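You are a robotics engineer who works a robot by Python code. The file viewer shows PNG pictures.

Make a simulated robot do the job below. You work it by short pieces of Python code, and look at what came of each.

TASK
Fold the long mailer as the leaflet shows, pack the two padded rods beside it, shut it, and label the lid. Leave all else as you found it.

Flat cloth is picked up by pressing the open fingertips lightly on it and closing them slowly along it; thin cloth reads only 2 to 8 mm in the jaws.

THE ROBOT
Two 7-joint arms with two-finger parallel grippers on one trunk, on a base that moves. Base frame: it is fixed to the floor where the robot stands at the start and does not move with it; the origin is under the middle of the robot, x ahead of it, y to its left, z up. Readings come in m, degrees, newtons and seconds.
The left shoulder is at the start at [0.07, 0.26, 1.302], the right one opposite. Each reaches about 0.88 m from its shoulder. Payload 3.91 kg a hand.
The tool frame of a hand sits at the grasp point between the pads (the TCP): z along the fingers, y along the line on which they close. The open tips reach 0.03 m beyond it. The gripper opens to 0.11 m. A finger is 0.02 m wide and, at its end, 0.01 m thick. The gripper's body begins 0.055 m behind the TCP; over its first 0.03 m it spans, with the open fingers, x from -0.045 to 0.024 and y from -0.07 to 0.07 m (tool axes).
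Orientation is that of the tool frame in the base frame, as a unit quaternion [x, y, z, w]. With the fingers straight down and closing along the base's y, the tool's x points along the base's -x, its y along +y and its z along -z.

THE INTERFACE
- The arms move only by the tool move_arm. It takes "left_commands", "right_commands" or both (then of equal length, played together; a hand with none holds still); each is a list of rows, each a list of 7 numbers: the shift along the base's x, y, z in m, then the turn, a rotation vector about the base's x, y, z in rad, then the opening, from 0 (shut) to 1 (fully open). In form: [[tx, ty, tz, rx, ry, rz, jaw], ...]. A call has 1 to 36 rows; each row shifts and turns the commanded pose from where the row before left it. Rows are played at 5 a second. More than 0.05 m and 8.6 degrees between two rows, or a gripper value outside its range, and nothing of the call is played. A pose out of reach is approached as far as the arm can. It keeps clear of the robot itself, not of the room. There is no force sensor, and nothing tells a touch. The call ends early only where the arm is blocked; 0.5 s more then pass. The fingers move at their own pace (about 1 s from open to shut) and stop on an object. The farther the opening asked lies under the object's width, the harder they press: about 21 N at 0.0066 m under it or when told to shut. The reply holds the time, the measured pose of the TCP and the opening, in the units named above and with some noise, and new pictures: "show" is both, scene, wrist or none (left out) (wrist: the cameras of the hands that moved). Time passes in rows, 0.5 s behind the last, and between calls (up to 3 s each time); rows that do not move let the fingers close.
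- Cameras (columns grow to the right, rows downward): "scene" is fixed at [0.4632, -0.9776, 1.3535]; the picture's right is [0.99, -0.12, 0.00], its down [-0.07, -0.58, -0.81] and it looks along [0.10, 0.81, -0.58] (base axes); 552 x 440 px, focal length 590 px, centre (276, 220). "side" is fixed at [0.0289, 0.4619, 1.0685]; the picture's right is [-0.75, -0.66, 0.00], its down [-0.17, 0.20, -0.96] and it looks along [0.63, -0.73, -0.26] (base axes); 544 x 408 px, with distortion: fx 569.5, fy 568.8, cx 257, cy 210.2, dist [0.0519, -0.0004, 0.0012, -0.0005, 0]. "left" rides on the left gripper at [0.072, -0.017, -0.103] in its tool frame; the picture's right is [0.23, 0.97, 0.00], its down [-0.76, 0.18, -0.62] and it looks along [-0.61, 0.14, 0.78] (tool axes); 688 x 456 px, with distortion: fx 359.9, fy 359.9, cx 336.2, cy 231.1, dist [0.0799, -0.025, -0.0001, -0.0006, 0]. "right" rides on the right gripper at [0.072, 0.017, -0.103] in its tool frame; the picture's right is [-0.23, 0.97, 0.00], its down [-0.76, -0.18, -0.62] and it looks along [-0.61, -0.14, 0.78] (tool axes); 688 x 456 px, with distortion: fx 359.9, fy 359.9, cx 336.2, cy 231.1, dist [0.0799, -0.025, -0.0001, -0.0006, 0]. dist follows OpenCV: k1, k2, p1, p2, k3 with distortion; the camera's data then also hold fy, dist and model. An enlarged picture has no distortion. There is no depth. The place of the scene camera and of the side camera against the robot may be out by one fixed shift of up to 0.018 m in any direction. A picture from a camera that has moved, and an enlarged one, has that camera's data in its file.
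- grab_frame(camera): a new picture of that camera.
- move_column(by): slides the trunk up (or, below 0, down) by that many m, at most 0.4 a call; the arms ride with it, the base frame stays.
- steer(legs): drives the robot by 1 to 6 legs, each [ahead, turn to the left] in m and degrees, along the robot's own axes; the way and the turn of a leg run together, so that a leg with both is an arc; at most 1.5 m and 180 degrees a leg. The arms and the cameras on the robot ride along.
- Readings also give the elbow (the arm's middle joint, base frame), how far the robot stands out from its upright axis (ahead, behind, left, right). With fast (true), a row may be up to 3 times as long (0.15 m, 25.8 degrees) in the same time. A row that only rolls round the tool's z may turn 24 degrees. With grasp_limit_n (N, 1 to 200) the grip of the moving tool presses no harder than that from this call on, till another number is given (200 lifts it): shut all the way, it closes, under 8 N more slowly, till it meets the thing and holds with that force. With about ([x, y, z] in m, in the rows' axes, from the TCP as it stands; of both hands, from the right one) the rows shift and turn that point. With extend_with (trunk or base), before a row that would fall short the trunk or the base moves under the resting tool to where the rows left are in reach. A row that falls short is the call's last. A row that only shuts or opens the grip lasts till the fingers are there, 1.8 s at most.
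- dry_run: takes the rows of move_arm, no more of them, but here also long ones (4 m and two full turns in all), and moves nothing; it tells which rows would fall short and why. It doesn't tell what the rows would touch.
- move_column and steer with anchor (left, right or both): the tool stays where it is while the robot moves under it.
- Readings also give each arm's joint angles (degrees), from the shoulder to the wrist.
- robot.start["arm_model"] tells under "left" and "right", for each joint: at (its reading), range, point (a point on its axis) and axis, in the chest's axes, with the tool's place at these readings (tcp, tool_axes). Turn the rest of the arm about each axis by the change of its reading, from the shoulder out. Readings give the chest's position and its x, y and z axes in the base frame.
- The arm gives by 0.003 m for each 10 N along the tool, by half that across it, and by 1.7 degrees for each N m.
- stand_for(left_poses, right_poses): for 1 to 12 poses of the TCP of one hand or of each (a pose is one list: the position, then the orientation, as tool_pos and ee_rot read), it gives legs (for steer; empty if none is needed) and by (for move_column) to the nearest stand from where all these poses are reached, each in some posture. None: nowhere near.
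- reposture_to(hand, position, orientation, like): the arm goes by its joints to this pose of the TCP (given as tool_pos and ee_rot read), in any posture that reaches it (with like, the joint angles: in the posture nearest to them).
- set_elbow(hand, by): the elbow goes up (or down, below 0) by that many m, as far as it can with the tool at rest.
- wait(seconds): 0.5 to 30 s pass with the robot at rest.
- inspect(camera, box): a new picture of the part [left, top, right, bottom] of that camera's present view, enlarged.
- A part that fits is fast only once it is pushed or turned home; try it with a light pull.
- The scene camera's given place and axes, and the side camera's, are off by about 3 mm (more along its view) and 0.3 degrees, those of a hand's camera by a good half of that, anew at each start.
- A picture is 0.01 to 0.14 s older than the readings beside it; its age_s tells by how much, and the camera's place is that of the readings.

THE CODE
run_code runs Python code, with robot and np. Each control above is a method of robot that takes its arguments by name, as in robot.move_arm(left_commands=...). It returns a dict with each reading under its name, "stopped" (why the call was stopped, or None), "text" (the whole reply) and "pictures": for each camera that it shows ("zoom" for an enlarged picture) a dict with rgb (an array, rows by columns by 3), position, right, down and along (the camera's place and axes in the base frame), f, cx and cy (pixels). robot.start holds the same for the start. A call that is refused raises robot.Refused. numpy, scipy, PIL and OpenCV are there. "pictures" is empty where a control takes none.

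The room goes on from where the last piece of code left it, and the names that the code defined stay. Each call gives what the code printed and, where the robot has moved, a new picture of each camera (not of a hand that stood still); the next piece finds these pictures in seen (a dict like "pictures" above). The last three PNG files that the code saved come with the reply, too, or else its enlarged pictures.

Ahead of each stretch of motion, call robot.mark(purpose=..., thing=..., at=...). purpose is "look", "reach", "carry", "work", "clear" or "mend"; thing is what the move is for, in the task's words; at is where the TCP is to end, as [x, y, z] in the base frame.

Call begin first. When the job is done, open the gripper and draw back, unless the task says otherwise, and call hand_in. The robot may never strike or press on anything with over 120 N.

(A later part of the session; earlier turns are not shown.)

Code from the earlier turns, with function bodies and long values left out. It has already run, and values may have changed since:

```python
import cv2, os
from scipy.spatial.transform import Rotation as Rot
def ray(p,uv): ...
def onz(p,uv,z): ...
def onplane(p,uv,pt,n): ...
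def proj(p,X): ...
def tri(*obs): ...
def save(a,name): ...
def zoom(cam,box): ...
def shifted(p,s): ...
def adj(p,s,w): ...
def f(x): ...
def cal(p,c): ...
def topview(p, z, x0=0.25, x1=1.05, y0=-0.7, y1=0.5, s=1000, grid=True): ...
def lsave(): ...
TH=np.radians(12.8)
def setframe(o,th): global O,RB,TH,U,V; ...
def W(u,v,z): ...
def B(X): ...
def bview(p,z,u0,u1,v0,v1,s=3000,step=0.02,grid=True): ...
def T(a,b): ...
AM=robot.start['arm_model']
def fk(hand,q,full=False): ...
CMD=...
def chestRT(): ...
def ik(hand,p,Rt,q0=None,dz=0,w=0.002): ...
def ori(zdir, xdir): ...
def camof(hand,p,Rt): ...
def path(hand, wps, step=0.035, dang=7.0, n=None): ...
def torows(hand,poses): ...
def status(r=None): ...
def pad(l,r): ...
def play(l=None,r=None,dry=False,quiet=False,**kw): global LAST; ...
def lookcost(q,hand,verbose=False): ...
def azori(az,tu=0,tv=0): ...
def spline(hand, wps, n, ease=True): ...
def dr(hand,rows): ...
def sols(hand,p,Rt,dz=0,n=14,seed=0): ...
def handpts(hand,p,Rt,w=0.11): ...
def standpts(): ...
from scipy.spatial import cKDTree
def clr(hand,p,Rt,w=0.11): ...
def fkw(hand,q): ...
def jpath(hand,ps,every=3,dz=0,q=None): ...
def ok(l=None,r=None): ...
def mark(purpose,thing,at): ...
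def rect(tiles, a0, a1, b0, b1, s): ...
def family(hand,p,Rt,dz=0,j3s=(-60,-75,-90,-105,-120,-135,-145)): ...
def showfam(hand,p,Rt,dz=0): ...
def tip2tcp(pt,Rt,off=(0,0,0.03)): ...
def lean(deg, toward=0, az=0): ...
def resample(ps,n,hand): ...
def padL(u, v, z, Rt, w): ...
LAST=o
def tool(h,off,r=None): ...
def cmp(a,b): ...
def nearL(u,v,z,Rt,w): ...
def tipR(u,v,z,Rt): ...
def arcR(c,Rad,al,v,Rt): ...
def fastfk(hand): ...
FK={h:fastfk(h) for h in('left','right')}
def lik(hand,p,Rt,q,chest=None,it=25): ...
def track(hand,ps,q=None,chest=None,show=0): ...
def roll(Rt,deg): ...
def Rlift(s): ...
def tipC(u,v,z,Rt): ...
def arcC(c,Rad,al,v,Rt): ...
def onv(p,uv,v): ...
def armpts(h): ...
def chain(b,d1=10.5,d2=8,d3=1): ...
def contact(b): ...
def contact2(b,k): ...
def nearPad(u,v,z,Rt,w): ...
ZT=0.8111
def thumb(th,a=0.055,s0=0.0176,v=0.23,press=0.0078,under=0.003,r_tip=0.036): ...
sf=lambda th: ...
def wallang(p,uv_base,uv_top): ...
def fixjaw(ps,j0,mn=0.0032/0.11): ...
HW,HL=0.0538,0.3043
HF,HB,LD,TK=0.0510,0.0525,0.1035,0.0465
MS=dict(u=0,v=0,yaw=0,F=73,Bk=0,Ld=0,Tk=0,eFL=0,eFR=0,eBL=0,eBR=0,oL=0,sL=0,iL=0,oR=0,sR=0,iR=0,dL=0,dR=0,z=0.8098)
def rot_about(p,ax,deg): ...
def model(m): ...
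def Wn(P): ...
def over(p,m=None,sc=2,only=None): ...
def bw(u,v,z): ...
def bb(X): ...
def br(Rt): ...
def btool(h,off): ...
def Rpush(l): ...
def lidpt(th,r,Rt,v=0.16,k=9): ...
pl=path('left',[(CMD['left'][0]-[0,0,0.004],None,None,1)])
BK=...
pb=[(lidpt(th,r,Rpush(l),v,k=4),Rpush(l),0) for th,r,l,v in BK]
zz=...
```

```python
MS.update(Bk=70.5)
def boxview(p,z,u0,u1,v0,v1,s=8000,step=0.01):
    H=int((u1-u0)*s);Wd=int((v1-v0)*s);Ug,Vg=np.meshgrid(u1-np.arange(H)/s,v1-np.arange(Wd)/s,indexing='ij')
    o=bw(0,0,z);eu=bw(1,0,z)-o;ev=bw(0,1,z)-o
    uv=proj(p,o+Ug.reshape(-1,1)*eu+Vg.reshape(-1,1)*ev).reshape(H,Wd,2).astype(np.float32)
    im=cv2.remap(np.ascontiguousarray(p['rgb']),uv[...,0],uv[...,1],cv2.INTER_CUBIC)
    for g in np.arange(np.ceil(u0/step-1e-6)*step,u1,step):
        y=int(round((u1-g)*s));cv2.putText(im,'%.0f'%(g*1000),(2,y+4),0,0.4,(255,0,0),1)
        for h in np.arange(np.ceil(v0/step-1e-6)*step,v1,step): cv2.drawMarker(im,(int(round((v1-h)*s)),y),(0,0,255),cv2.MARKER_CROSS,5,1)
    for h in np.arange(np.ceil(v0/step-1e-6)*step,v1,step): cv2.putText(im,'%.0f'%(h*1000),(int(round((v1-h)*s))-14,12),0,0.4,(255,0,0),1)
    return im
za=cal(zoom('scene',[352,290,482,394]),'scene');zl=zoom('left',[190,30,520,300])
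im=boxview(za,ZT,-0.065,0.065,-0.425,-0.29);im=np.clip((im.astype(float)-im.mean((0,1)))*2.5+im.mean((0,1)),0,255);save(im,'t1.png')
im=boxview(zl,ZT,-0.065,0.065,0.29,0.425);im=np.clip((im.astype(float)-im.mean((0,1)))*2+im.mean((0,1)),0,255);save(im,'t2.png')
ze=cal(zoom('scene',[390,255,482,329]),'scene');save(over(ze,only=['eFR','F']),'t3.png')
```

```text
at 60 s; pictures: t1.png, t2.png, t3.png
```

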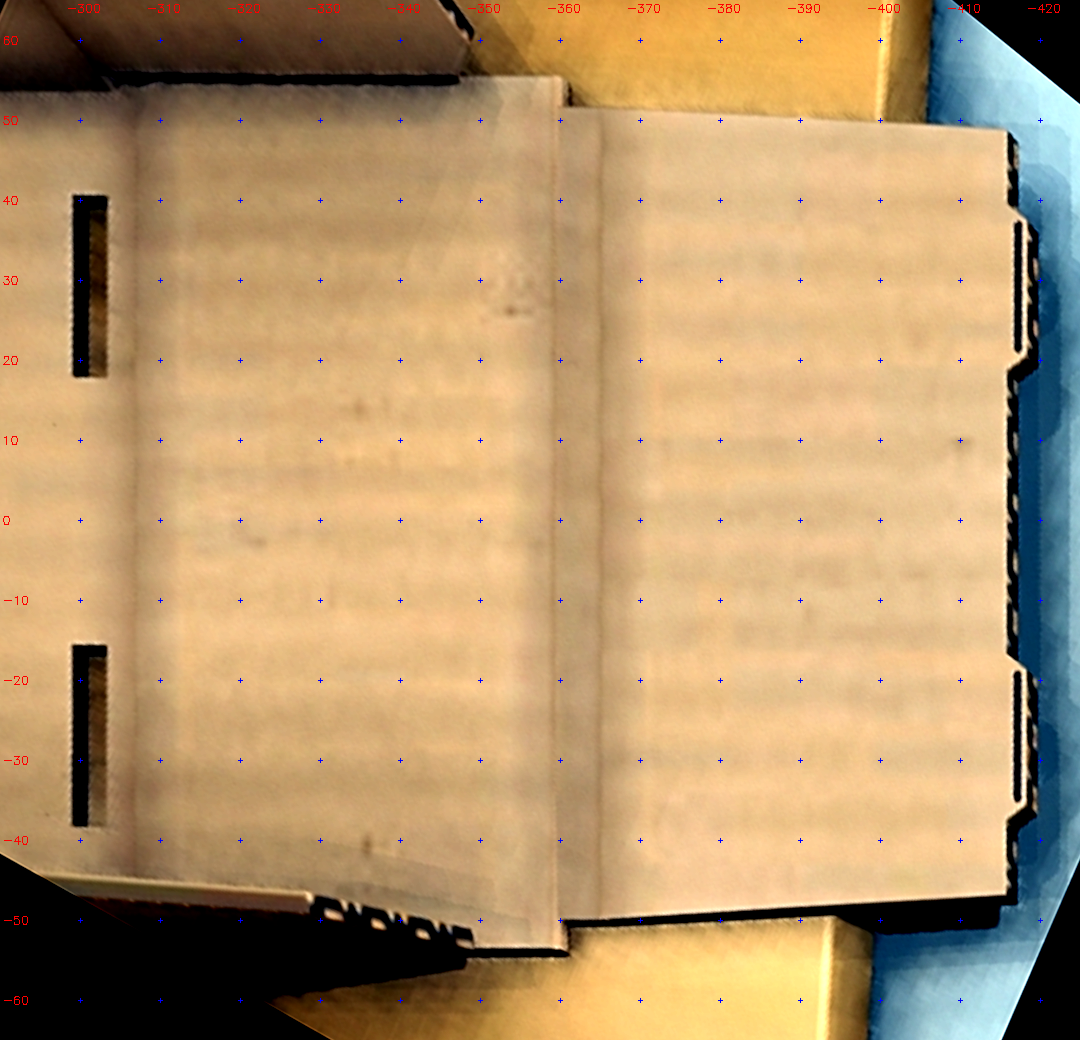

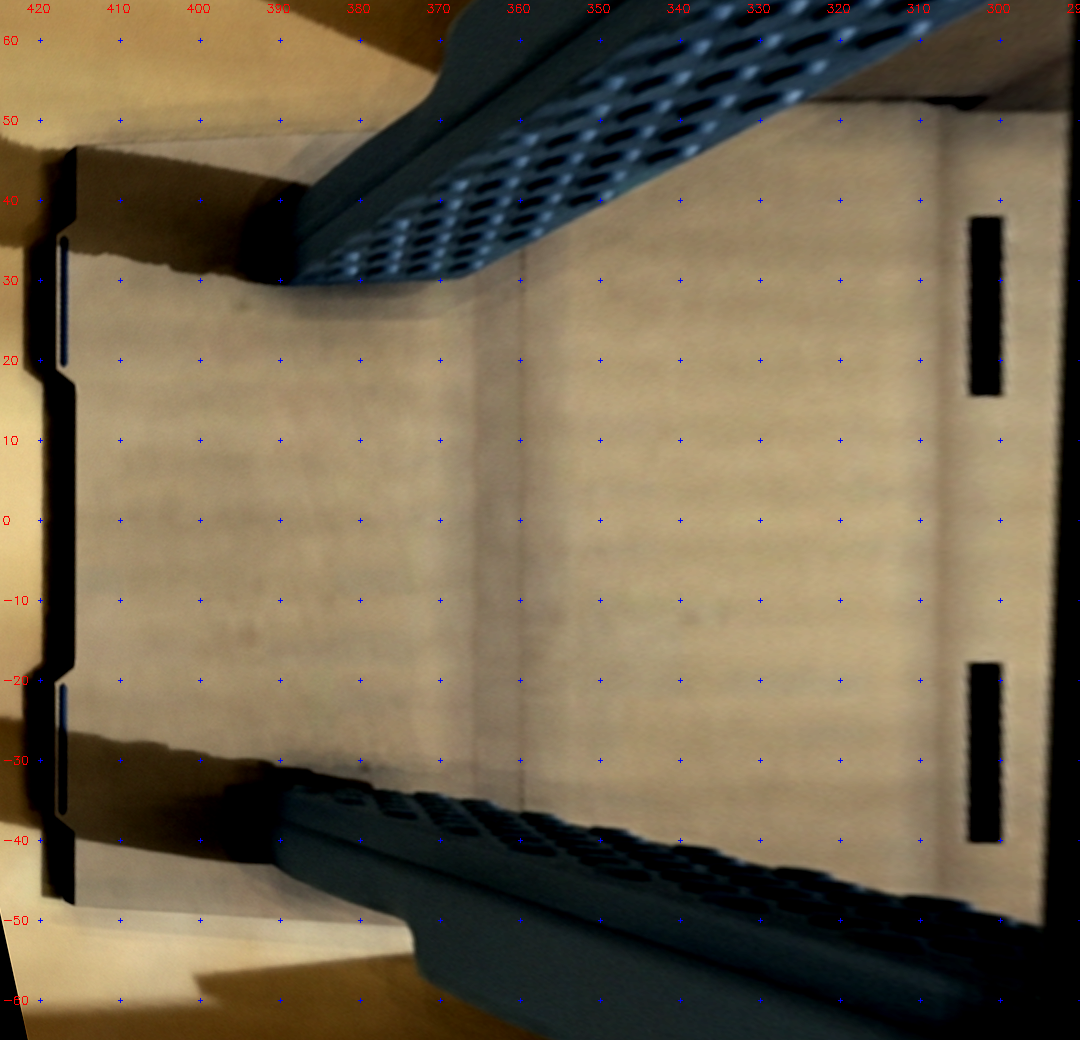

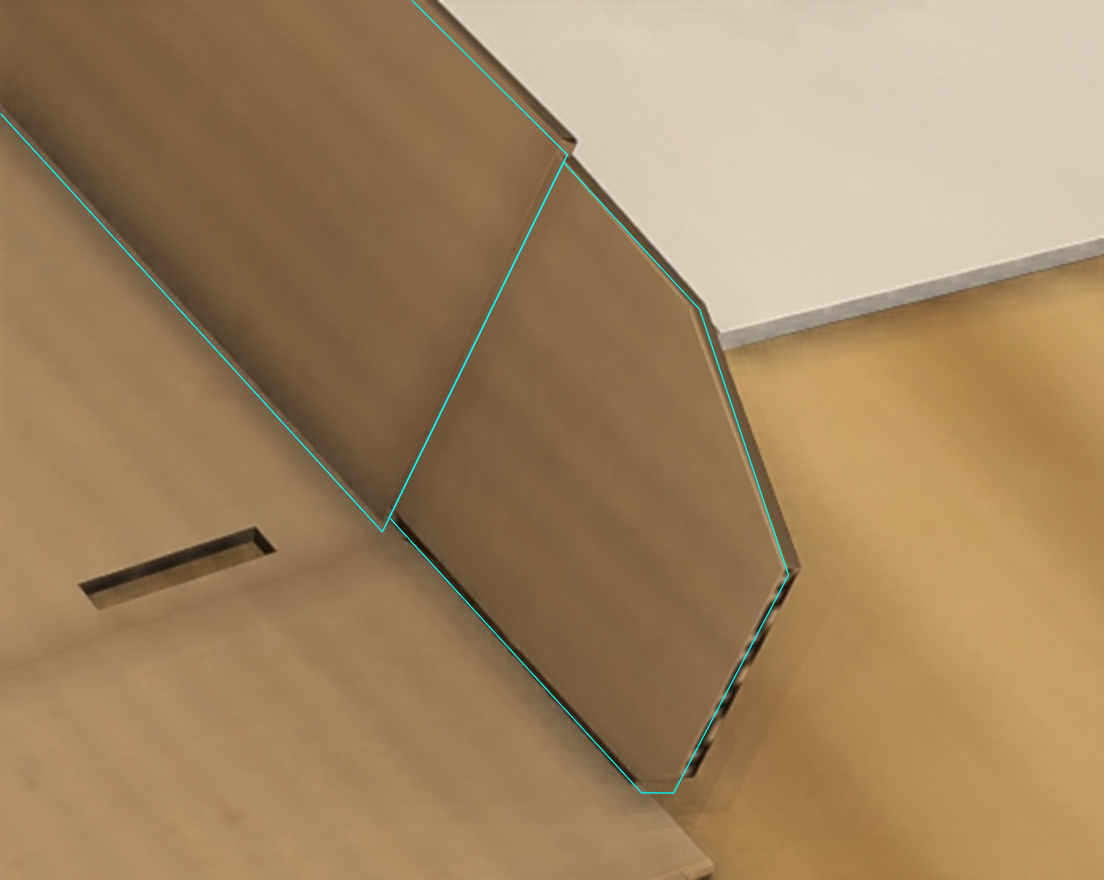

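```python
HO,ST,HI=0.0525,0.0057,0.0505;HE=0.307
import inspect as _i
def model(m):
    T0=rot_about([0,0,0],[0,0,1],m['yaw'])@rot_about([0,0,0],[0,1,0],m.get('roll',0))@rot_about([0,0,0],[1,0,0],m.get('pitch',0));T0[:3,3]=[m['u'],m['v'],m['z']]
    out={}
    def add(n,T,poly): P=np.array([[a,b,0,1] for a,b in poly]);out[n]=(P@T.T)[:,:3]
    rect=lambda a,b,c,d:[(a,c),(b,c),(b,d),(a,d)]
    add('bot',T0,rect(-HW,HW,-HE,HE))
    TF=T0@rot_about([HW,0,0],[0,-1,0],m['F']);add('F',TF,rect(HW,HW+0.052,-HL,HL))
    TB=T0@rot_about([-HW,0,0],[0,1,0],m['Bk']);add('Bk',TB,rect(-HW-HB,-HW,-HL,HL))
    a=-HW-HB;TL=TB@rot_about([a,0,0],[0,1,0],m['Ld']);add('Ld',TL,rect(a-LD,a,-0.297,0.297))
    b=a-LD;TT_=TL@rot_about([b,0,0],[0,1,0],m['Tk']);add('Tk',TT_,[(b,0.293),(b-0.025,0.293),(b-0.04,0.286),(b-TK,0.27),(b-TK,-0.27),(b-0.04,-0.286),(b-0.025,-0.293),(b,-0.293)])
    for s,n in((1,'L'),(-1,'R')):
        for g,Tp,k in((1,TF,'eF'),(-1,TB,'eB')):
            add(k+n,Tp@rot_about([0,s*HL,0],[s,0,0],m[k+n]),[(g*(HW+0.002),s*HL),(g*(HW+0.003),s*(HL+0.045)),(g*(HW+0.006),s*(HL+0.0485)),(g*(HW+0.034),s*(HL+0.0485)),(g*(HW+0.0493),s*(HL+0.024)),(g*(HW+0.0503),s*HL)])
        To=T0@rot_about([0,s*HE,0],[s,0,0],m['o'+n]);add('o'+n,To,rect(-0.054,0.054,s*HE,s*(HE+HO)))
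        Ts=To@rot_about([0,s*(HE+HO),0],[s,0,0],m['s'+n]);add('s'+n,Ts,rect(-0.051,0.051,s*(HE+HO),s*(HE+HO+ST)))
        y=HE+HO+ST;Ti=Ts@rot_about([0,s*y,0],[s,0,0],m['i'+n]);e=y+HI
        add('i'+n,Ti,[(-0.051,s*y),(0.051,s*y),(0.0475,s*e),(0.038,s*e),(0.036,s*(e+0.0024)),(0.02,s*(e+0.0024)),(0.018,s*e),(-0.018,s*e),(-0.02,s*(e+0.0024)),(-0.036,s*(e+0.0024)),(-0.038,s*e),(-0.0475,s*e)])
        add('d'+n,TL@rot_about([0,s*0.297,0],[s,0,0],m['d'+n]),[(a-0.002,s*0.297),(a-0.012,s*0.314),(a-0.028,s*0.329),(a-0.046,s*0.341),(a-0.082,s*0.341),(a-0.098,s*0.297)])
        for g in(1,-1): add('slot%s%d'%(n,g),T0,rect(g*0.017,g*0.039,s*0.2995,s*0.3038))
    return out
def cloud(m,names):
    M=model(m);L=[]
    for n,P in M.items():
        if not any(n.startswith(k) for k in names): continue
        c=P.mean(0)
        for i in range(len(P)):
            a,b=P[i],P[(i+1)%len(P)];k=int(np.linalg.norm(b-a)/0.004)+2
            for t in np.linspace(0,1,12 if np.ptp(P,axis=0).max()<0.2 else 40): L.append(c+(np.linspace(a,b,k)-c)*t)
    return cKDTree(Wn(np.concatenate(L)))
def armcloud(hand,q):
    c,Rc=chestRT();t,R,P,A=FK[hand](np.array(q,float));P=c+Rc.apply(P);return np.concatenate([np.linspace(P[i],P[i+1],10) for i in(1,3,4)]+[np.linspace(P[2],P[3],10)]),c+Rc.apply(t),Rc*Rot.from_matrix(R)
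MS.update(u=0.0005,yaw=4.25)
LID=cloud(MS,['Ld','Tk','d','Bk'])
RG=br(lean(8,0,270))
pG=bw(0.05,0.09,0.98)
for q,c_,m_,e in family('right',bw(0.06,0.09,0.85),br(lean(-3,0,270))): print(np.round(q),round(m_),c_<1e-6)
q0=np.array(LAST['right_joint angles']);aL,pL_,RL_=armcloud('left',LAST['left_joint angles']);LT=cKDTree(np.vstack([aL,handpts('left',pL_,RL_)]))
for tgt,Rt in[(bw(0.03,0.08,1.0),br(lean(15,0,270))),(bw(-0.06,0.05,1.1),br(lean(35,0,300))),(bw(-0.15,0.05,1.1),br(lean(45,0,320)))]:
  for j3 in(-100,):
    q1=family('right',tgt,Rt,j3s=(j3,))[0][0];print('q1',np.round(q1))
    for t in np.linspace(0,1,9):
        a,p,R=armcloud('right',q0+(q1-q0)*t);hp=handpts('right',p,R,0.03);print('  ',round(t,2),np.round(B(p),3),'lid',round(LID.query(hp)[0].min(),3),round(LID.query(a)[0].min()-0.055,3),'stand',round(clr('right',p,R,0.03),3),'left',round(LT.query(hp)[0].min(),3))
```

```text
[ 70. -15. -60.   3. -72. -35.  -9.] 1 True
[ 70. -15. -75.   6. -75. -21.  -1.] 4 False
[ 71. -15. -90.  10. -75.  -7.   7.] 8 False
[  73.  -16. -105.   14.  -74.    6.   15.] 7 False
[  76.  -12. -120.   29.  -67.   18.   31.] 11 True
[  69.  -24. -135.   -0.  -71.   35.   19.] -2 True
[  67.  -25. -145.   -4.  -69.   44.   22.] -6 True
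q1 [  90.   12. -100.   89.  -72.  -12.   59.]
   0.0 [-0.178  0.159  0.937] lid 0.033 0.16 stand 0.315 left 0.171
   0.12 [-0.148  0.23   0.965] lid 0.006 0.11 stand 0.32 left 0.104
   0.25 [-0.138  0.288  0.981] lid 0.007 0.069 stand 0.289 left 0.058
   0.38 [-0.136  0.325  0.98 ] lid 0.003 0.034 stand 0.263 left 0.03
   0.5 [-0.13   0.333  0.964] lid 0.002 0.008 stand 0.247 left 0.016
   0.62 [-0.111  0.31   0.943] lid 0.004 0.002 stand 0.229 left 0.018
   0.75 [-0.074  0.257  0.932] lid 0.005 0.032 stand 0.204 left 0.061
   0.88 [-0.025  0.177  0.947] lid 0.009 0.085 stand 0.145 left 0.15
   1.0 [0.024 0.082 1.   ] lid 0.078 0.154 stand 0.089 left 0.253
q1 [ 102.   25. -100.  131.  -78.  -29.   58.]
   0.0 [-0.178  0.159  0.937] lid 0.033 0.16 stand 0.315 left 0.171
   0.12 [-0.153  0.224  1.002] lid 0.001 0.118 stand 0.308 left 0.119
   0.25 [-0.156  0.274  1.044] lid 0.015 0.101 stand 0.309 left 0.096
   0.38 [-0.171  0.302  1.06 ] lid 0.025 0.098 stand 0.297 left 0.094
   0.5 [-0.18   0.302  1.053] lid 0.028 0.104 stand 0.283 left 0.095
   0.62 [-0.173  0.272  1.037] lid 0.016 0.114 stand 0.266 left 0.108
   0.75 [-0.145  0.215  1.03 ] lid 0.002 0.13 stand 0.252 left 0.131
   0.88 [-0.104  0.137  1.048] lid 0.021 0.159 stand 0.244 left 0.205
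   1.0 [-0.063  0.046  1.1  ] lid 0.081 0.204 stand 0.192 left 0.288
q1 [  93.    7. -100.  166. -125.  -33.  107.]
   0.0 [-0.178  0.159  0.937] lid 0.033 0.16 stand 0.315 left 0.171
   0.12 [-0.182  0.254  1.036] lid 0.015 0.139 stand 0.338 left 0.124
   0.25 [-0.236  0.319  1.097] lid 0.086 0.153 stand 0.37 left 0.156
   0.38 [-0.306  0.344  1.105] lid 0.138 0.155 stand 0.399 left 0.212
   0.5 [-0.354  0.326  1.071] lid 0.149 0.119 stand 0.42 left 0.238
   0.62 [-0.357  0.27   1.024] lid 0.135 0.082 stand 0.412 left 0.249
   0.75 [-0.31   0.191  0.997] lid 0.117 0.111 stand 0.384 left 0.244
   0.88 [-0.232  0.107  1.02 ] lid 0.073 0.182 stand 0.357 left 0.258
   1.0 [-0.153  0.039  1.1  ] lid 0.065 0.23 stand 0.284 left 0.319
at 60 s; pictures: none, as the robot has not moved
```

```python
def swivel(hand,p,Rt,q,steps=40,ds=4,sign=1,chest=None):
    out=[];lo,hi=np.array(AM[hand]['range']).T;c,Rc=chest or chestRT()
    for k in range(steps):
        t,R,P,A=FK[hand](q);J=np.vstack([np.cross(A,t-P).T,A.T*0.2]);n=np.linalg.svd(J)[2][-1]
        if k==0:
            e1=FK[hand](q+n)[2][3];n*=np.sign((e1-P[3])[2])*sign
        elif n@prev<0:n=-n
        prev=n;q2,e=lik(hand,p,Rt,q+n*ds,chest)
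        if e>1e-3 or np.min(np.minimum(q2-lo,hi-q2))<1.5: break
        q=q2;out.append((q,B(c+Rc.apply(FK[hand](q)[2][3]))))
    return out
R1=br(roll(lean(62,10,10),55));p1=bw(-0.10,0.04,1.075)
up=spline('right',[(bw(-0.185,0.11,1.01),br(roll(lean(70,18,18),38)),0.1),(p1,R1,0.35)],8)
E,M_,D,Q=track('right',up,show=2);print([round(LID.query(handpts('right',p,R,j*0.11))[0].min(),3) for p,R,j in up]);ok(None,up)
sw=swivel('right',p1,R1,Q[-1],steps=60)
for q,e in sw[::4]: print(np.round(q),np.round(e,2))
```

```text
1 [ -16.   20.  -38.  134.    4.  -38. -147.] 0.0 elb [-0.61 -0.08  0.95] stand 0.328
3 [ -19.   23.  -25.  139.   -9.  -40. -129.] 0.0271 elb [-0.63 -0.1   0.96] stand 0.337
5 [ -16.   30.  -23.  139.   -9.  -40. -112.] 0.0665 elb [-0.62 -0.15  0.97] stand 0.32
7 [ 22.  47. -50. 139.  -9. -56. -71.] 0.0398 elb [-0.45 -0.27  1.05] stand 0.267
8 [ 62.  50. -85. 143. -21. -68. -30.] 0.0 elb [-0.35 -0.3   1.18] stand 0.233
[np.float64(0.032), np.float64(0.03), np.float64(0.031), np.float64(0.032), np.float64(0.029), np.float64(0.022), np.float64(0.025), np.float64(0.047)]
8 rows: right hand would fall short: row 4, 5, 6 (row 4: joint 4 at its end (1 is at the shoulder); short by 0.016 m and 3.0 degrees; another posture of the arm reaches the last pose; with extend_with the robot looks for a place from which the rows are in reach)
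at 60 s; pictures: scene, side
```

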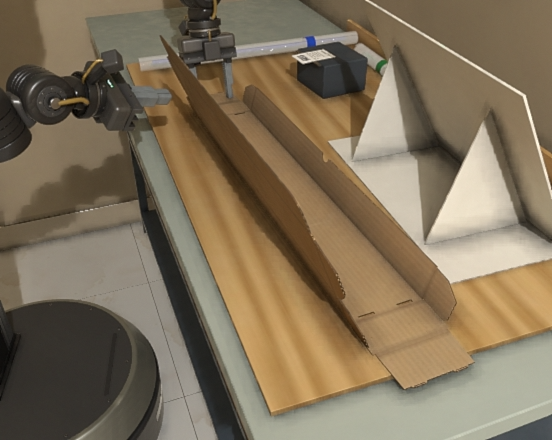

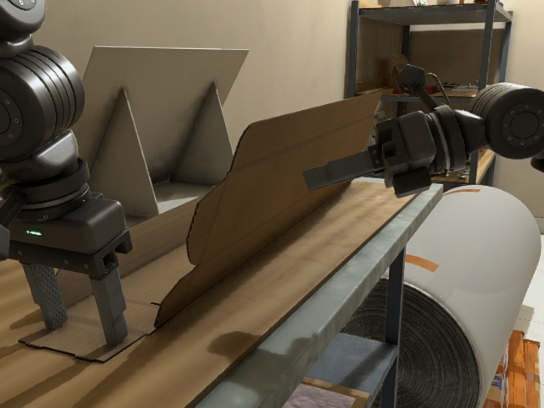

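```python
R1=br(roll(lean(72,18,18),55));p1=bw(-0.035,0.10,1.075)
up=spline('right',[(bw(-0.19,0.145,1.01),br(roll(lean(88,24,24),30)),0.0),(bw(-0.14,0.125,1.072),br(roll(lean(88,24,24),40)),0.0),(p1,R1,0.0)],8)
E,M_,D,Q=track('right',up,show=2);print([round(LID.query(handpts('right',p,R,j*0.11))[0].min(),3) for p,R,j in up]);ok(None,up)
sw=swivel('right',p1,R1,Q[-1],steps=60)
for q,e in sw[::5]: print(np.round(q),np.round(e,2))
```

```text
1 [ -18.   23.  -38.  133.    4.  -27. -148.] 0.0001 elb [-0.63 -0.09  0.95] stand 0.344
3 [ -16.   27.  -37.  139.    2.  -22. -137.] 0.0 elb [-0.62 -0.13  0.96] stand 0.332
5 [  -1.   28.  -37.  140.   -1.  -35. -116.] 0.0 elb [-0.53 -0.15  0.96] stand 0.274
7 [ 16.  29. -41. 135.  -8. -51. -91.] 0.0 elb [-0.44 -0.17  0.98] stand 0.214
8 [ 27.  31. -45. 131. -17. -55. -71.] 0.0 elb [-0.38 -0.2   1.01] stand 0.179
[np.float64(0.038), np.float64(0.034), np.float64(0.037), np.float64(0.046), np.float64(0.056), np.float64(0.037), np.float64(0.015), np.float64(0.018)]
8 rows: every row is in reach
[ 29.  32. -48. 131. -15. -55. -71.] [-0.38 -0.2   1.02]
[ 37.  37. -61. 131.  -4. -55. -70.] [-0.36 -0.23  1.05]
[ 46.  39. -75. 131.   7. -55. -70.] [-0.34 -0.25  1.09]
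[ 55.  41. -89. 131.  17. -55. -69.] [-0.32 -0.26  1.13]
[  65.   40. -103.  131.   28.  -55.  -68.] [-0.29 -0.26  1.17]
[  74.   37. -117.  131.   38.  -55.  -67.] [-0.27 -0.26  1.2 ]
[  82.   33. -131.  131.   49.  -56.  -67.] [-0.24 -0.24  1.24]
[  89.   26. -144.  130.   62.  -56.  -66.] [-0.21 -0.21  1.27]
at 60 s; pictures: scene, side
```

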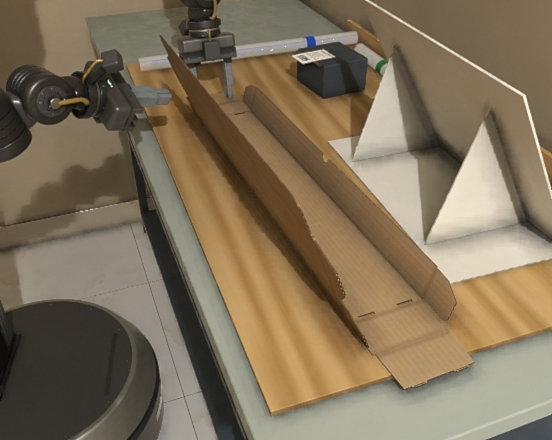

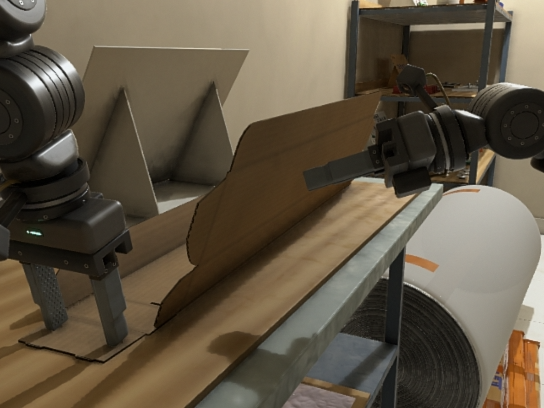

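```python
p1=bw(-0.035,0.10,1.09)
up=spline('right',[(bw(-0.19,0.145,1.01),br(roll(lean(88,24,24),30)),0.0),(bw(-0.14,0.125,1.078),br(roll(lean(88,24,24),40)),0.0),(p1,R1,0.0)],8)
if ok(None,up):
    mark('reach','long mailer, front wall',p1);play(None,up)
    o=robot.set_elbow(hand='right',by=float(1.20-LAST['right_elbow'][2]));LAST=o;status()
RG=br(lean(0,0,270));pG0=tip2tcp(bw(0.061,0.09,0.8098+0.02),RG)
dn=spline('right',[(bw(0.03,0.095,1.02),br(roll(lean(35,10,10),82)),0.25),(bw(0.058,0.09,0.92),br(lean(6,0,270)),0.38),(pG0,RG,0.38)],12)
ok(None,dn);E,M_,D,Q=track('right',dn,show=2);print([round(min(LID.query(handpts('right',p,R,j*0.11))[0].min(),LID.query(armcloud('right',q)[0])[0].min()-0.055),3) for (p,R,j),q in zip(dn,Q)])
```

```text
8 rows: every row is in reach
left box [-0.0267  0.3874  0.8414] err(mm,box) [ 0.  -0.8  8.9] rot [-0.4 -0.1  0.1] w 0.0612 q [75.2, 37.0, -111.2, 102.8, -50.1, -15.1, 75.2] elb [-0.0513  0.6526  1.2079]
right box [-0.0434  0.0965  1.089 ] err(mm,box) [-1.6 -0.9 -1. ] rot [ 0.  -0.2 -0.2] w 0.0002 q [31.1, 31.9, -47.1, 132.2, -19.5, -57.2, -66.0] elb [-0.3657 -0.206   1.0274]
t 63.2 stopped None chest [-0.0019, -0.0014, 1.3017]
left box [-0.0267  0.3874  0.8414] err(mm,box) [ 0.  -0.8  8.9] rot [-0.4 -0.1  0.1] w 0.0612 q [75.1, 36.9, -111.3, 102.6, -50.0, -15.1, 75.1] elb [-0.0544  0.6524  1.2128]
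right box [-0.0433  0.0966  1.089 ] err(mm,box) [-1.5 -0.8 -1. ] rot [ 0.  -0.2 -0.2] w 0.0002 q [72.1, 38.8, -110.9, 132.1, 31.8, -56.9, -65.9] elb [-0.2716 -0.263   1.2007]
t 65.0 stopped None chest [-0.0022, -0.0017, 1.3041]
13 rows: every row is in reach
1 [  84.   36. -116.  130.   13.  -61.  -36.] 0.0 elb [-0.25 -0.25  1.26] stand 0.166
3 [  99.   25. -121.  124.  -27.  -56.   21.] 0.0 elb [-0.2  -0.2   1.34] stand 0.142
5 [ 101.   19. -120.  116.  -40.  -42.   42.] 0.0 elb [-0.18 -0.16  1.36] stand 0.126
7 [ 100.   15. -119.  105.  -46.  -26.   51.] 0.0 elb [-0.17 -0.14  1.35] stand 0.113
9 [  97.    9. -119.   91.  -52.  -11.   55.] 0.0 elb [-0.15 -0.1   1.34] stand 0.081
11 [  91.    1. -120.   71.  -56.    4.   54.] 0.0 elb [-0.14 -0.06  1.3 ] stand 0.066
13 [  82.   -8. -128.   46.  -57.   18.   45.] 0.0 elb [-0.14  0.01  1.23] stand 0.05
[np.float64(0.034), np.float64(0.037), np.float64(0.04), np.float64(0.043), np.float64(0.048), np.float64(0.053), np.float64(0.059), np.float64(0.066), np.float64(0.074), np.float64(0.08), np.float64(0.085), np.float64(0.084), np.float64(0.077)]
at 65 s; pictures: scene, right, side
```

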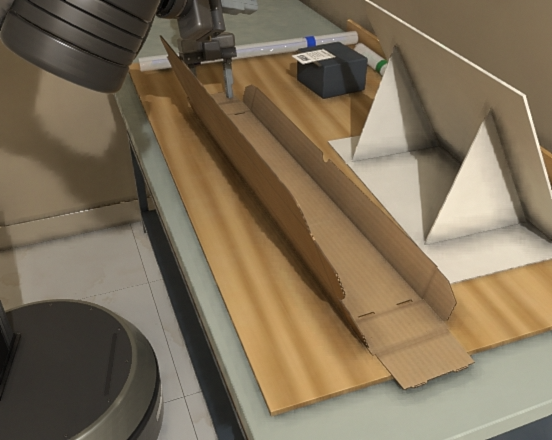

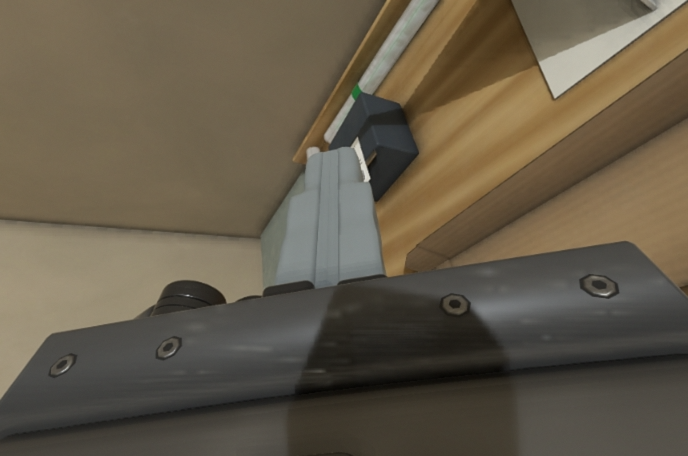

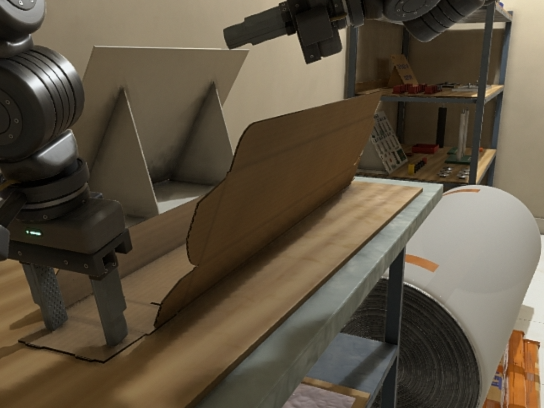

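```python
pG0=tip2tcp(bw(0.060,0.09,0.8098+0.013),RG)
dn=spline('right',[(bw(0.03,0.095,1.02),br(roll(lean(35,10,10),82)),0.25),(bw(0.058,0.09,0.92),br(lean(6,0,270)),0.38),(pG0,RG,0.38)],13)
dn=fixjaw(dn,0)
mark('reach','long mailer, front wall',pG0);play(None,dn)
g=robot.grab_frame(camera='right')['pictures']['right'];save(over(g),'t1.png')
```

```text
left box [-0.0266  0.3874  0.8414] err(mm,box) [ 0.1 -0.8  8.9] rot [-0.4 -0.1  0.1] w 0.0612 q [75.0, 36.9, -111.2, 102.6, -50.0, -15.2, 75.0] elb [-0.0544  0.6524  1.2128]
right box [0.0528 0.0949 0.8538] err(mm,box) [-0.8  0.4  1. ] rot [ 0.1 -0.1  0.2] w 0.0411 q [80.4, -7.7, -124.8, 44.8, -58.7, 15.6, 42.7] elb [-0.144   0.0067  1.2248]
t 68.5 stopped None chest [-0.0021, -0.0017, 1.3046]
at 69 s; pictures: scene, right, side, t1.png
```

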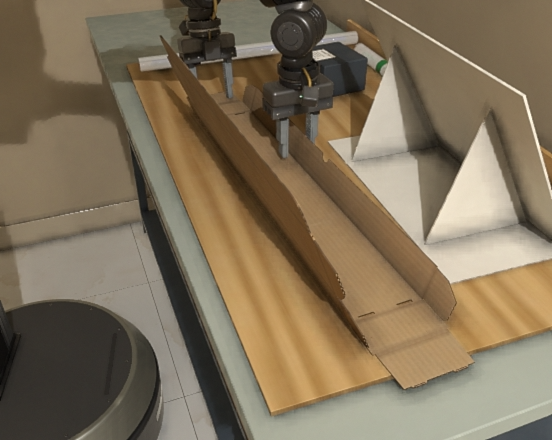

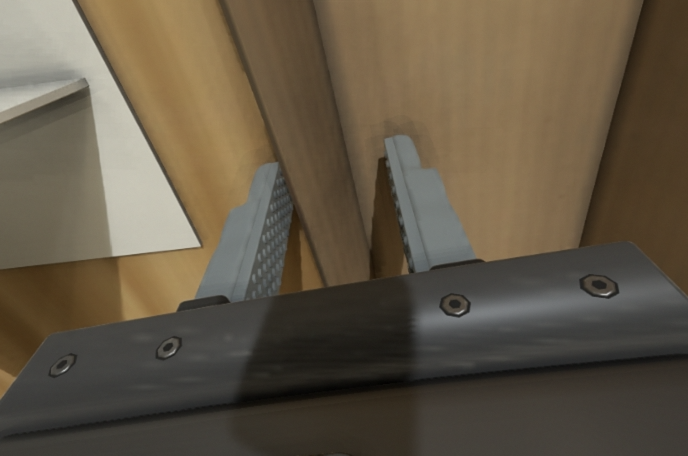

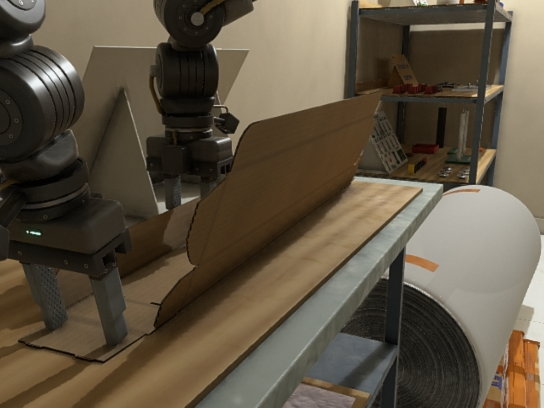

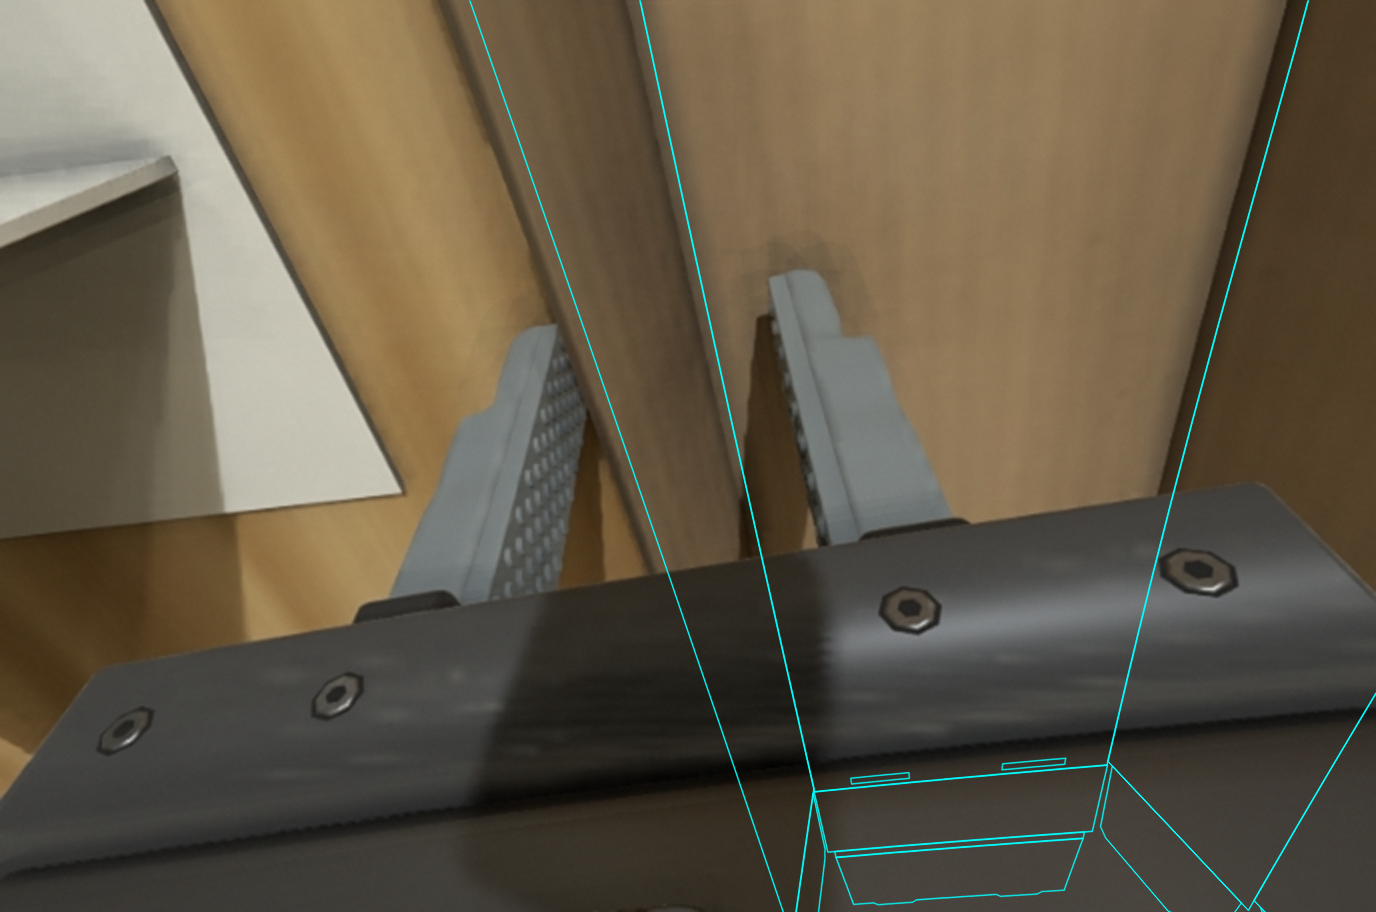

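```python
RG=br(lean(-1,0,270));pG=tip2tcp(bw(0.0553,0.09,0.8098+0.0125),RG)
mark('reach','long mailer, front wall',pG)
play(None,path('right',[(pG,RG,0.15,2),(pG,RG,0,1),(pG,RG,0,1)]))
MS.update(F=89,u=0.0012)
def fingerpts(p,Rt,w,sides=(1,-1)):
    L=[]
    for s in sides:
        for z in np.r_[np.linspace(0.03,-0.055,18)]:
            th=0.006 if z>0.029 else (0.0098 if z>0.006 else 0.016)
            for y in np.linspace(0,th,3):
                for x in np.linspace(-0.01,0.01,5): L.append([x,s*(w/2+y),z])
    return p+Rt.apply(np.array(L))
def inpoly(P,poly):
    return np.array([cv2.pointPolygonTest(poly.astype(np.float32)*1000,(float(a*1000),float(b*1000)),False)>=0 for a,b in P])
def pen(panel,pts,side):
    # deepest finger point behind the panel's pushed face (m); panel = polygon in table frame
    P=Wn(panel);n=np.cross(P[1]-P[0],P[-1]-P[0]);n/=np.linalg.norm(n);n*=side;e1=(P[1]-P[0])/np.linalg.norm(P[1]-P[0]);e2=np.cross(n,e1)
    loc=np.stack([(pts-P[0])@e1,(pts-P[0])@e2],1);poly=np.stack([(P-P[0])@e1,(P-P[0])@e2],1);d=(pts-P[0])@n
    m=(np.abs(d)<0.012)
    if not m.any(): return -0.012
    ins=inpoly(loc[m],poly)
    return (0.0013-d[m][ins]).max() if ins.any() else -0.012
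def earangle(key,pts,m,a0=0):
    for a in np.arange(a0,170,2.):
        P=Wn(model(dict(m,**{key:a}))[key]);P2=Wn(model(dict(m,**{key:a+1}))[key]);n=np.cross(P[1]-P[0],P[-1]-P[0]);side=-np.sign((P2[2]-P[2])@n)
        if pen(model(dict(m,**{key:a}))[key],pts,side)<=0: return a
    return 170
def Rear(s,yaw=0,l=35): return br(Rot.from_rotvec([0,0,np.radians(yaw)])*lean(l,-90*s,90*s))
def earpose(u,v,h,w,yaw=0,s=1,l=35):
    Rt=Rear(s,yaw,l);return (tip2tcp(bw(u,s*v,0.8098+h),Rt),Rt,w/0.11)
Rt=Rear(1,-18);print(bb(Rt.apply([0,0.055,0])+bw(0,0,0)),bb(Rt.apply([0,-0.055,0])+bw(0,0,0)))
EP=[earpose(0.008,0.385,0.022,0.11,-18,l=28),earpose(0.011,0.358,0.015,0.11,-18),earpose(-0.004,0.358,0.015,0.11,-17),earpose(-0.019,0.356,0.015,0.11,-13),earpose(-0.021,0.347,0.015,0.11,-6),earpose(-0.02,0.34,0.015,0.11,0),
    earpose(-0.012,0.338,0.015,0.09),earpose(-0.005,0.334,0.015,0.07),earpose(-0.003,0.328,0.015,0.052),earpose(-0.003,0.312,0.015,0.052),earpose(-0.003,0.298,0.015,0.052),earpose(-0.003,0.287,0.015,0.052)]
aF=aB=0
for p,Rt,j in EP:
    w=j*0.11;aF=earangle('eFL',fingerpts(p,Rt,w,(1,)),MS,aF);aB=earangle('eBL',fingerpts(p,Rt,w,(-1,)),MS,aB)
    print(np.round(bb(p+Rt.apply([0,w/2,0.03])),3),np.round(bb(p+Rt.apply([0,-w/2,0.03])),3),aF,aB,'lid',round(cloud(MS,['Ld','Tk','d']).query(handpts('left',p,Rt,w))[0].min(),3))
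pl=path('left',[(CMD['left'][0]+[0,0,0.02],br(lean(16,-90,86)),0.7,1),EP[0]+(3,)])+EP[1:]
ok(pl);track('left',pl,show=3);
```

```text
left box [-0.0266  0.3874  0.8414] err(mm,box) [ 0.1 -0.8  8.9] rot [-0.4 -0.1 -0. ] w 0.0612 q [75.0, 36.9, -111.2, 102.6, -50.0, -15.2, 74.9] elb [-0.0544  0.6524  1.2128]
right box [0.0499 0.0933 0.8526] err(mm,box) [ 0.4 -0.9  0.3] rot [ 0.1 -0.  -0.1] w 0.0023 q [80.3, -7.7, -124.8, 44.6, -59.5, 16.4, 42.5] elb [-0.144   0.0067  1.2248]
t 70.0 stopped None chest [-0.002, -0.0018, 1.3046]
[ 0.0523 -0.017   0.    ] [-0.0523  0.017   0.    ]
[0.06  0.368 0.832] [-0.044  0.402  0.832] 0.0 0.0 lid 0.075
[0.063 0.341 0.825] [-0.041  0.375  0.825] 0.0 0.0 lid 0.063
[0.049 0.342 0.825] [-0.057  0.374  0.825] 18.0 0.0 lid 0.054
[0.035 0.344 0.825] [-0.073  0.368  0.825] 38.0 0.0 lid 0.043
[0.034 0.341 0.825] [-0.076  0.353  0.825] 40.0 0.0 lid 0.025
[0.035 0.34  0.825] [-0.075  0.34   0.825] 40.0 0.0 lid 0.011
[0.033 0.338 0.825] [-0.057  0.338  0.825] 42.0 18.0 lid 0.014
[0.03  0.334 0.825] [-0.04   0.334  0.825] 52.0 46.0 lid 0.018
[0.023 0.328 0.825] [-0.029  0.328  0.825] 66.0 66.0 lid 0.019
[0.023 0.312 0.825] [-0.029  0.312  0.825] 96.0 96.0 lid 0.019
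[0.023 0.298 0.825] [-0.029  0.298  0.825] 124.0 124.0 lid 0.019
[0.023 0.287 0.825] [-0.029  0.287  0.825] 140.0 140.0 lid 0.019
15 rows: every row is in reach
1 [  75.   40. -111.  105.  -47.  -15.   71.] 0.0 elb [-0.06  0.67  1.22] stand 0.291
4 [  74.   45. -110.   98.  -39.    3.   48.] 0.0 elb [-0.08  0.7   1.22] stand 0.293
7 [  68.   46. -108.  102.  -31.    0.   51.] 0.0 elb [-0.09  0.71  1.19] stand 0.298
10 [  65.   46. -105.  105.  -27.  -11.   61.] 0.0 elb [-0.1   0.71  1.18] stand 0.293
13 [  66.   42. -105.  102.  -29.  -11.   63.] 0.0 elb [-0.08  0.68  1.17] stand 0.268
15 [  66.   39. -104.  101.  -29.  -12.   65.] 0.0 elb [-0.08  0.66  1.17] stand 0.249
at 70 s; pictures: scene, right, side
```

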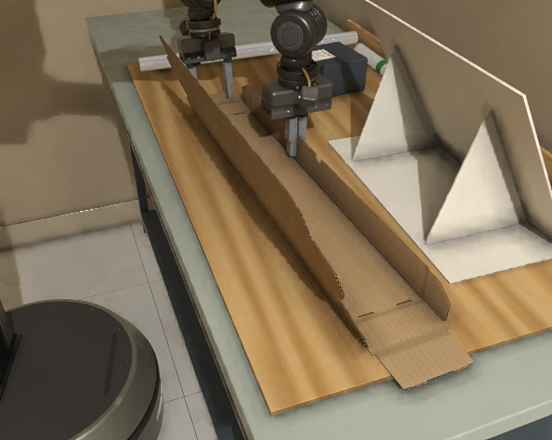

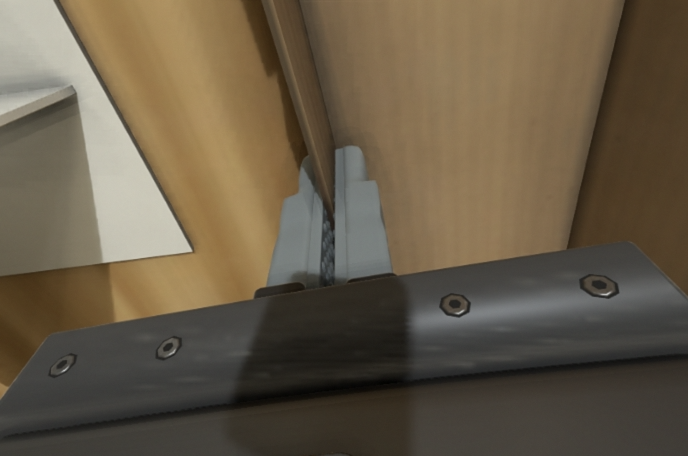

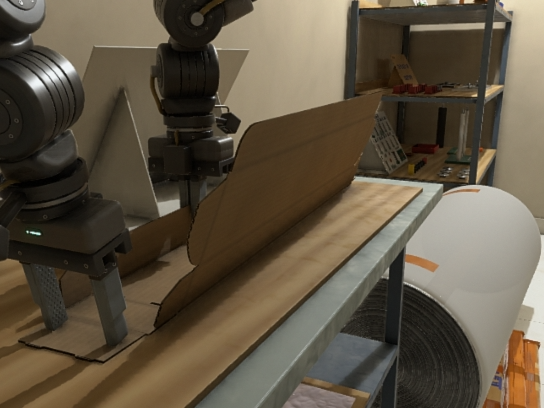

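```python
def grab(c): return cal(robot.grab_frame(camera=c)['pictures'][c],c)
mark('work','long mailer, left ears',EP[8][0]);play(pl[:-3])
m=dict(MS,eFL=66,eBL=66);save(over(grab('left'),m,only=['e','F','Bk','o']),'t1.png')
```

```text
left box [-0.0271  0.3457  0.8488] err(mm,box) [ 0.3  1.4 -0.6] rot [ 0.1 -0.4 -0.1] w 0.0516 q [65.5, 44.5, -104.4, 104.1, -28.7, -10.7, 62.2] elb [-0.0888  0.704   1.174 ]
right box [0.0508 0.0941 0.8523] err(mm,box) [ 1.3 -0.1  0. ] rot [0.1 0.1 0.1] w 0.0022 q [80.7, -7.5, -124.6, 45.2, -59.7, 16.3, 42.6] elb [-0.1436  0.0057  1.2223]
t 73.1 stopped None chest [0.0008, -0.0006, 1.3016]
at 73 s; pictures: scene, left, side, t1.png
```

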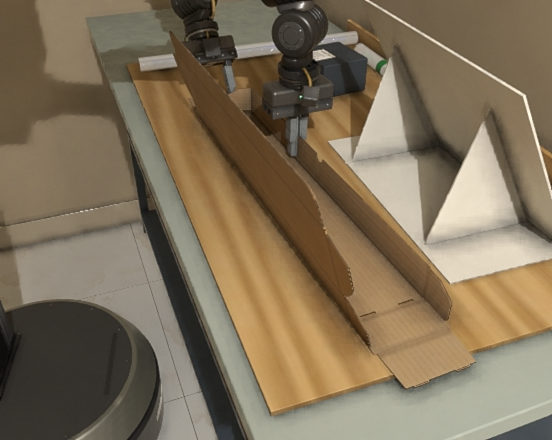

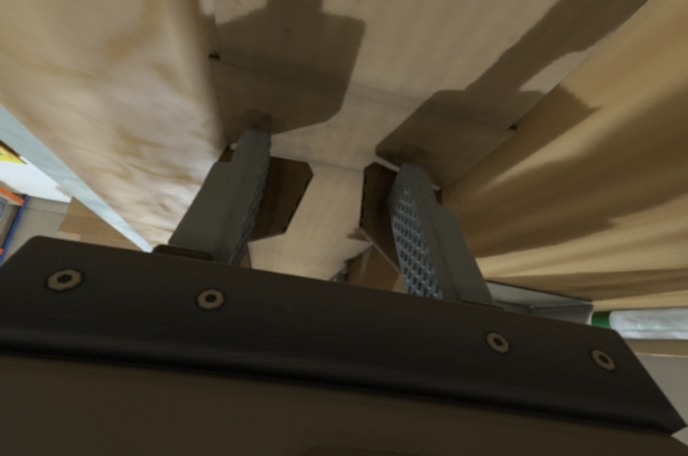

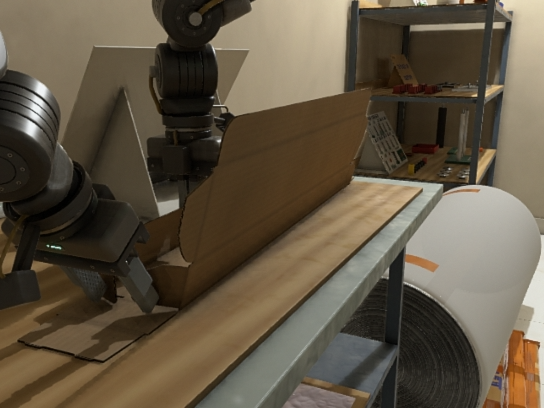

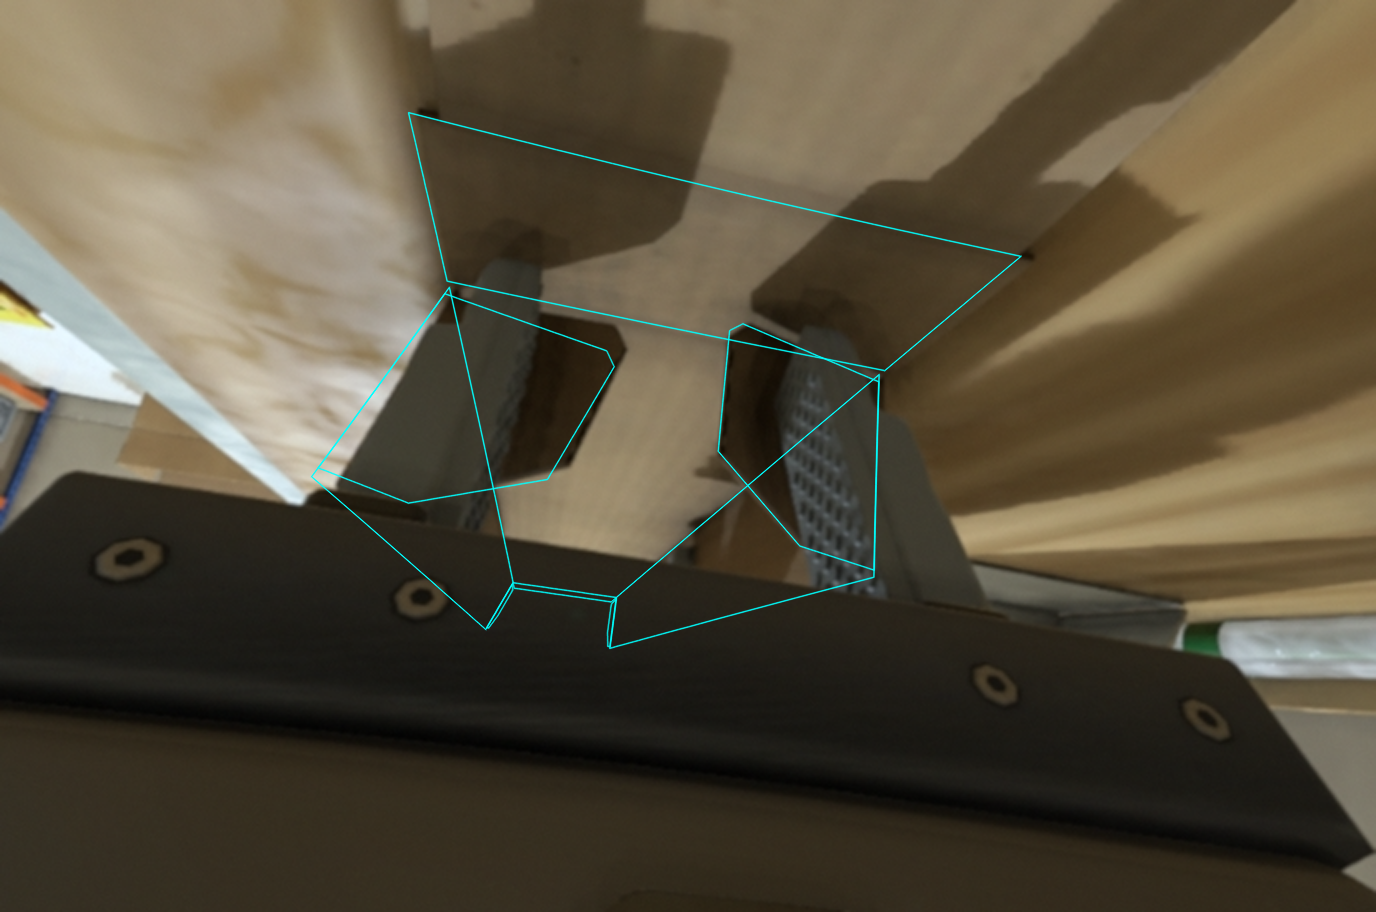

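```python
pl=[earpose(-0.002,0.312,0.015,0.052),earpose(-0.0015,0.298,0.015,0.052),earpose(-0.0015,0.289,0.015,0.052),earpose(-0.0015,0.2855,0.015,0.052)]
mark('work','long mailer, left ears',pl[-1][0]);play(pl)
m=dict(MS,eFL=140,eBL=140,Bk=74);save(over(grab('left'),m,only=['e','F','Bk','o']),'t1.png');save(over(cal(zoom('scene',[190,50,290,130]),'scene'),m,only=['e']),'t2.png')
```

```text
left box [-0.0221  0.3039  0.8496] err(mm,box) [0.6 1.9 0.2] rot [ 0.1 -0.3  0. ] w 0.0512 q [66.6, 38.5, -104.4, 101.4, -29.7, -12.2, 65.8] elb [-0.0686  0.6641  1.1679]
right box [0.0509 0.0936 0.8523] err(mm,box) [ 1.4 -0.5  0. ] rot [-0.1  0.1  0.1] w 0.0022 q [80.9, -7.4, -124.5, 45.4, -59.8, 16.3, 42.7] elb [-0.141   0.0049  1.2239]
t 74.3 stopped None chest [-0.0007, 0.0004, 1.3002]
at 74 s; pictures: scene, left, side, t1.png, t2.png
```

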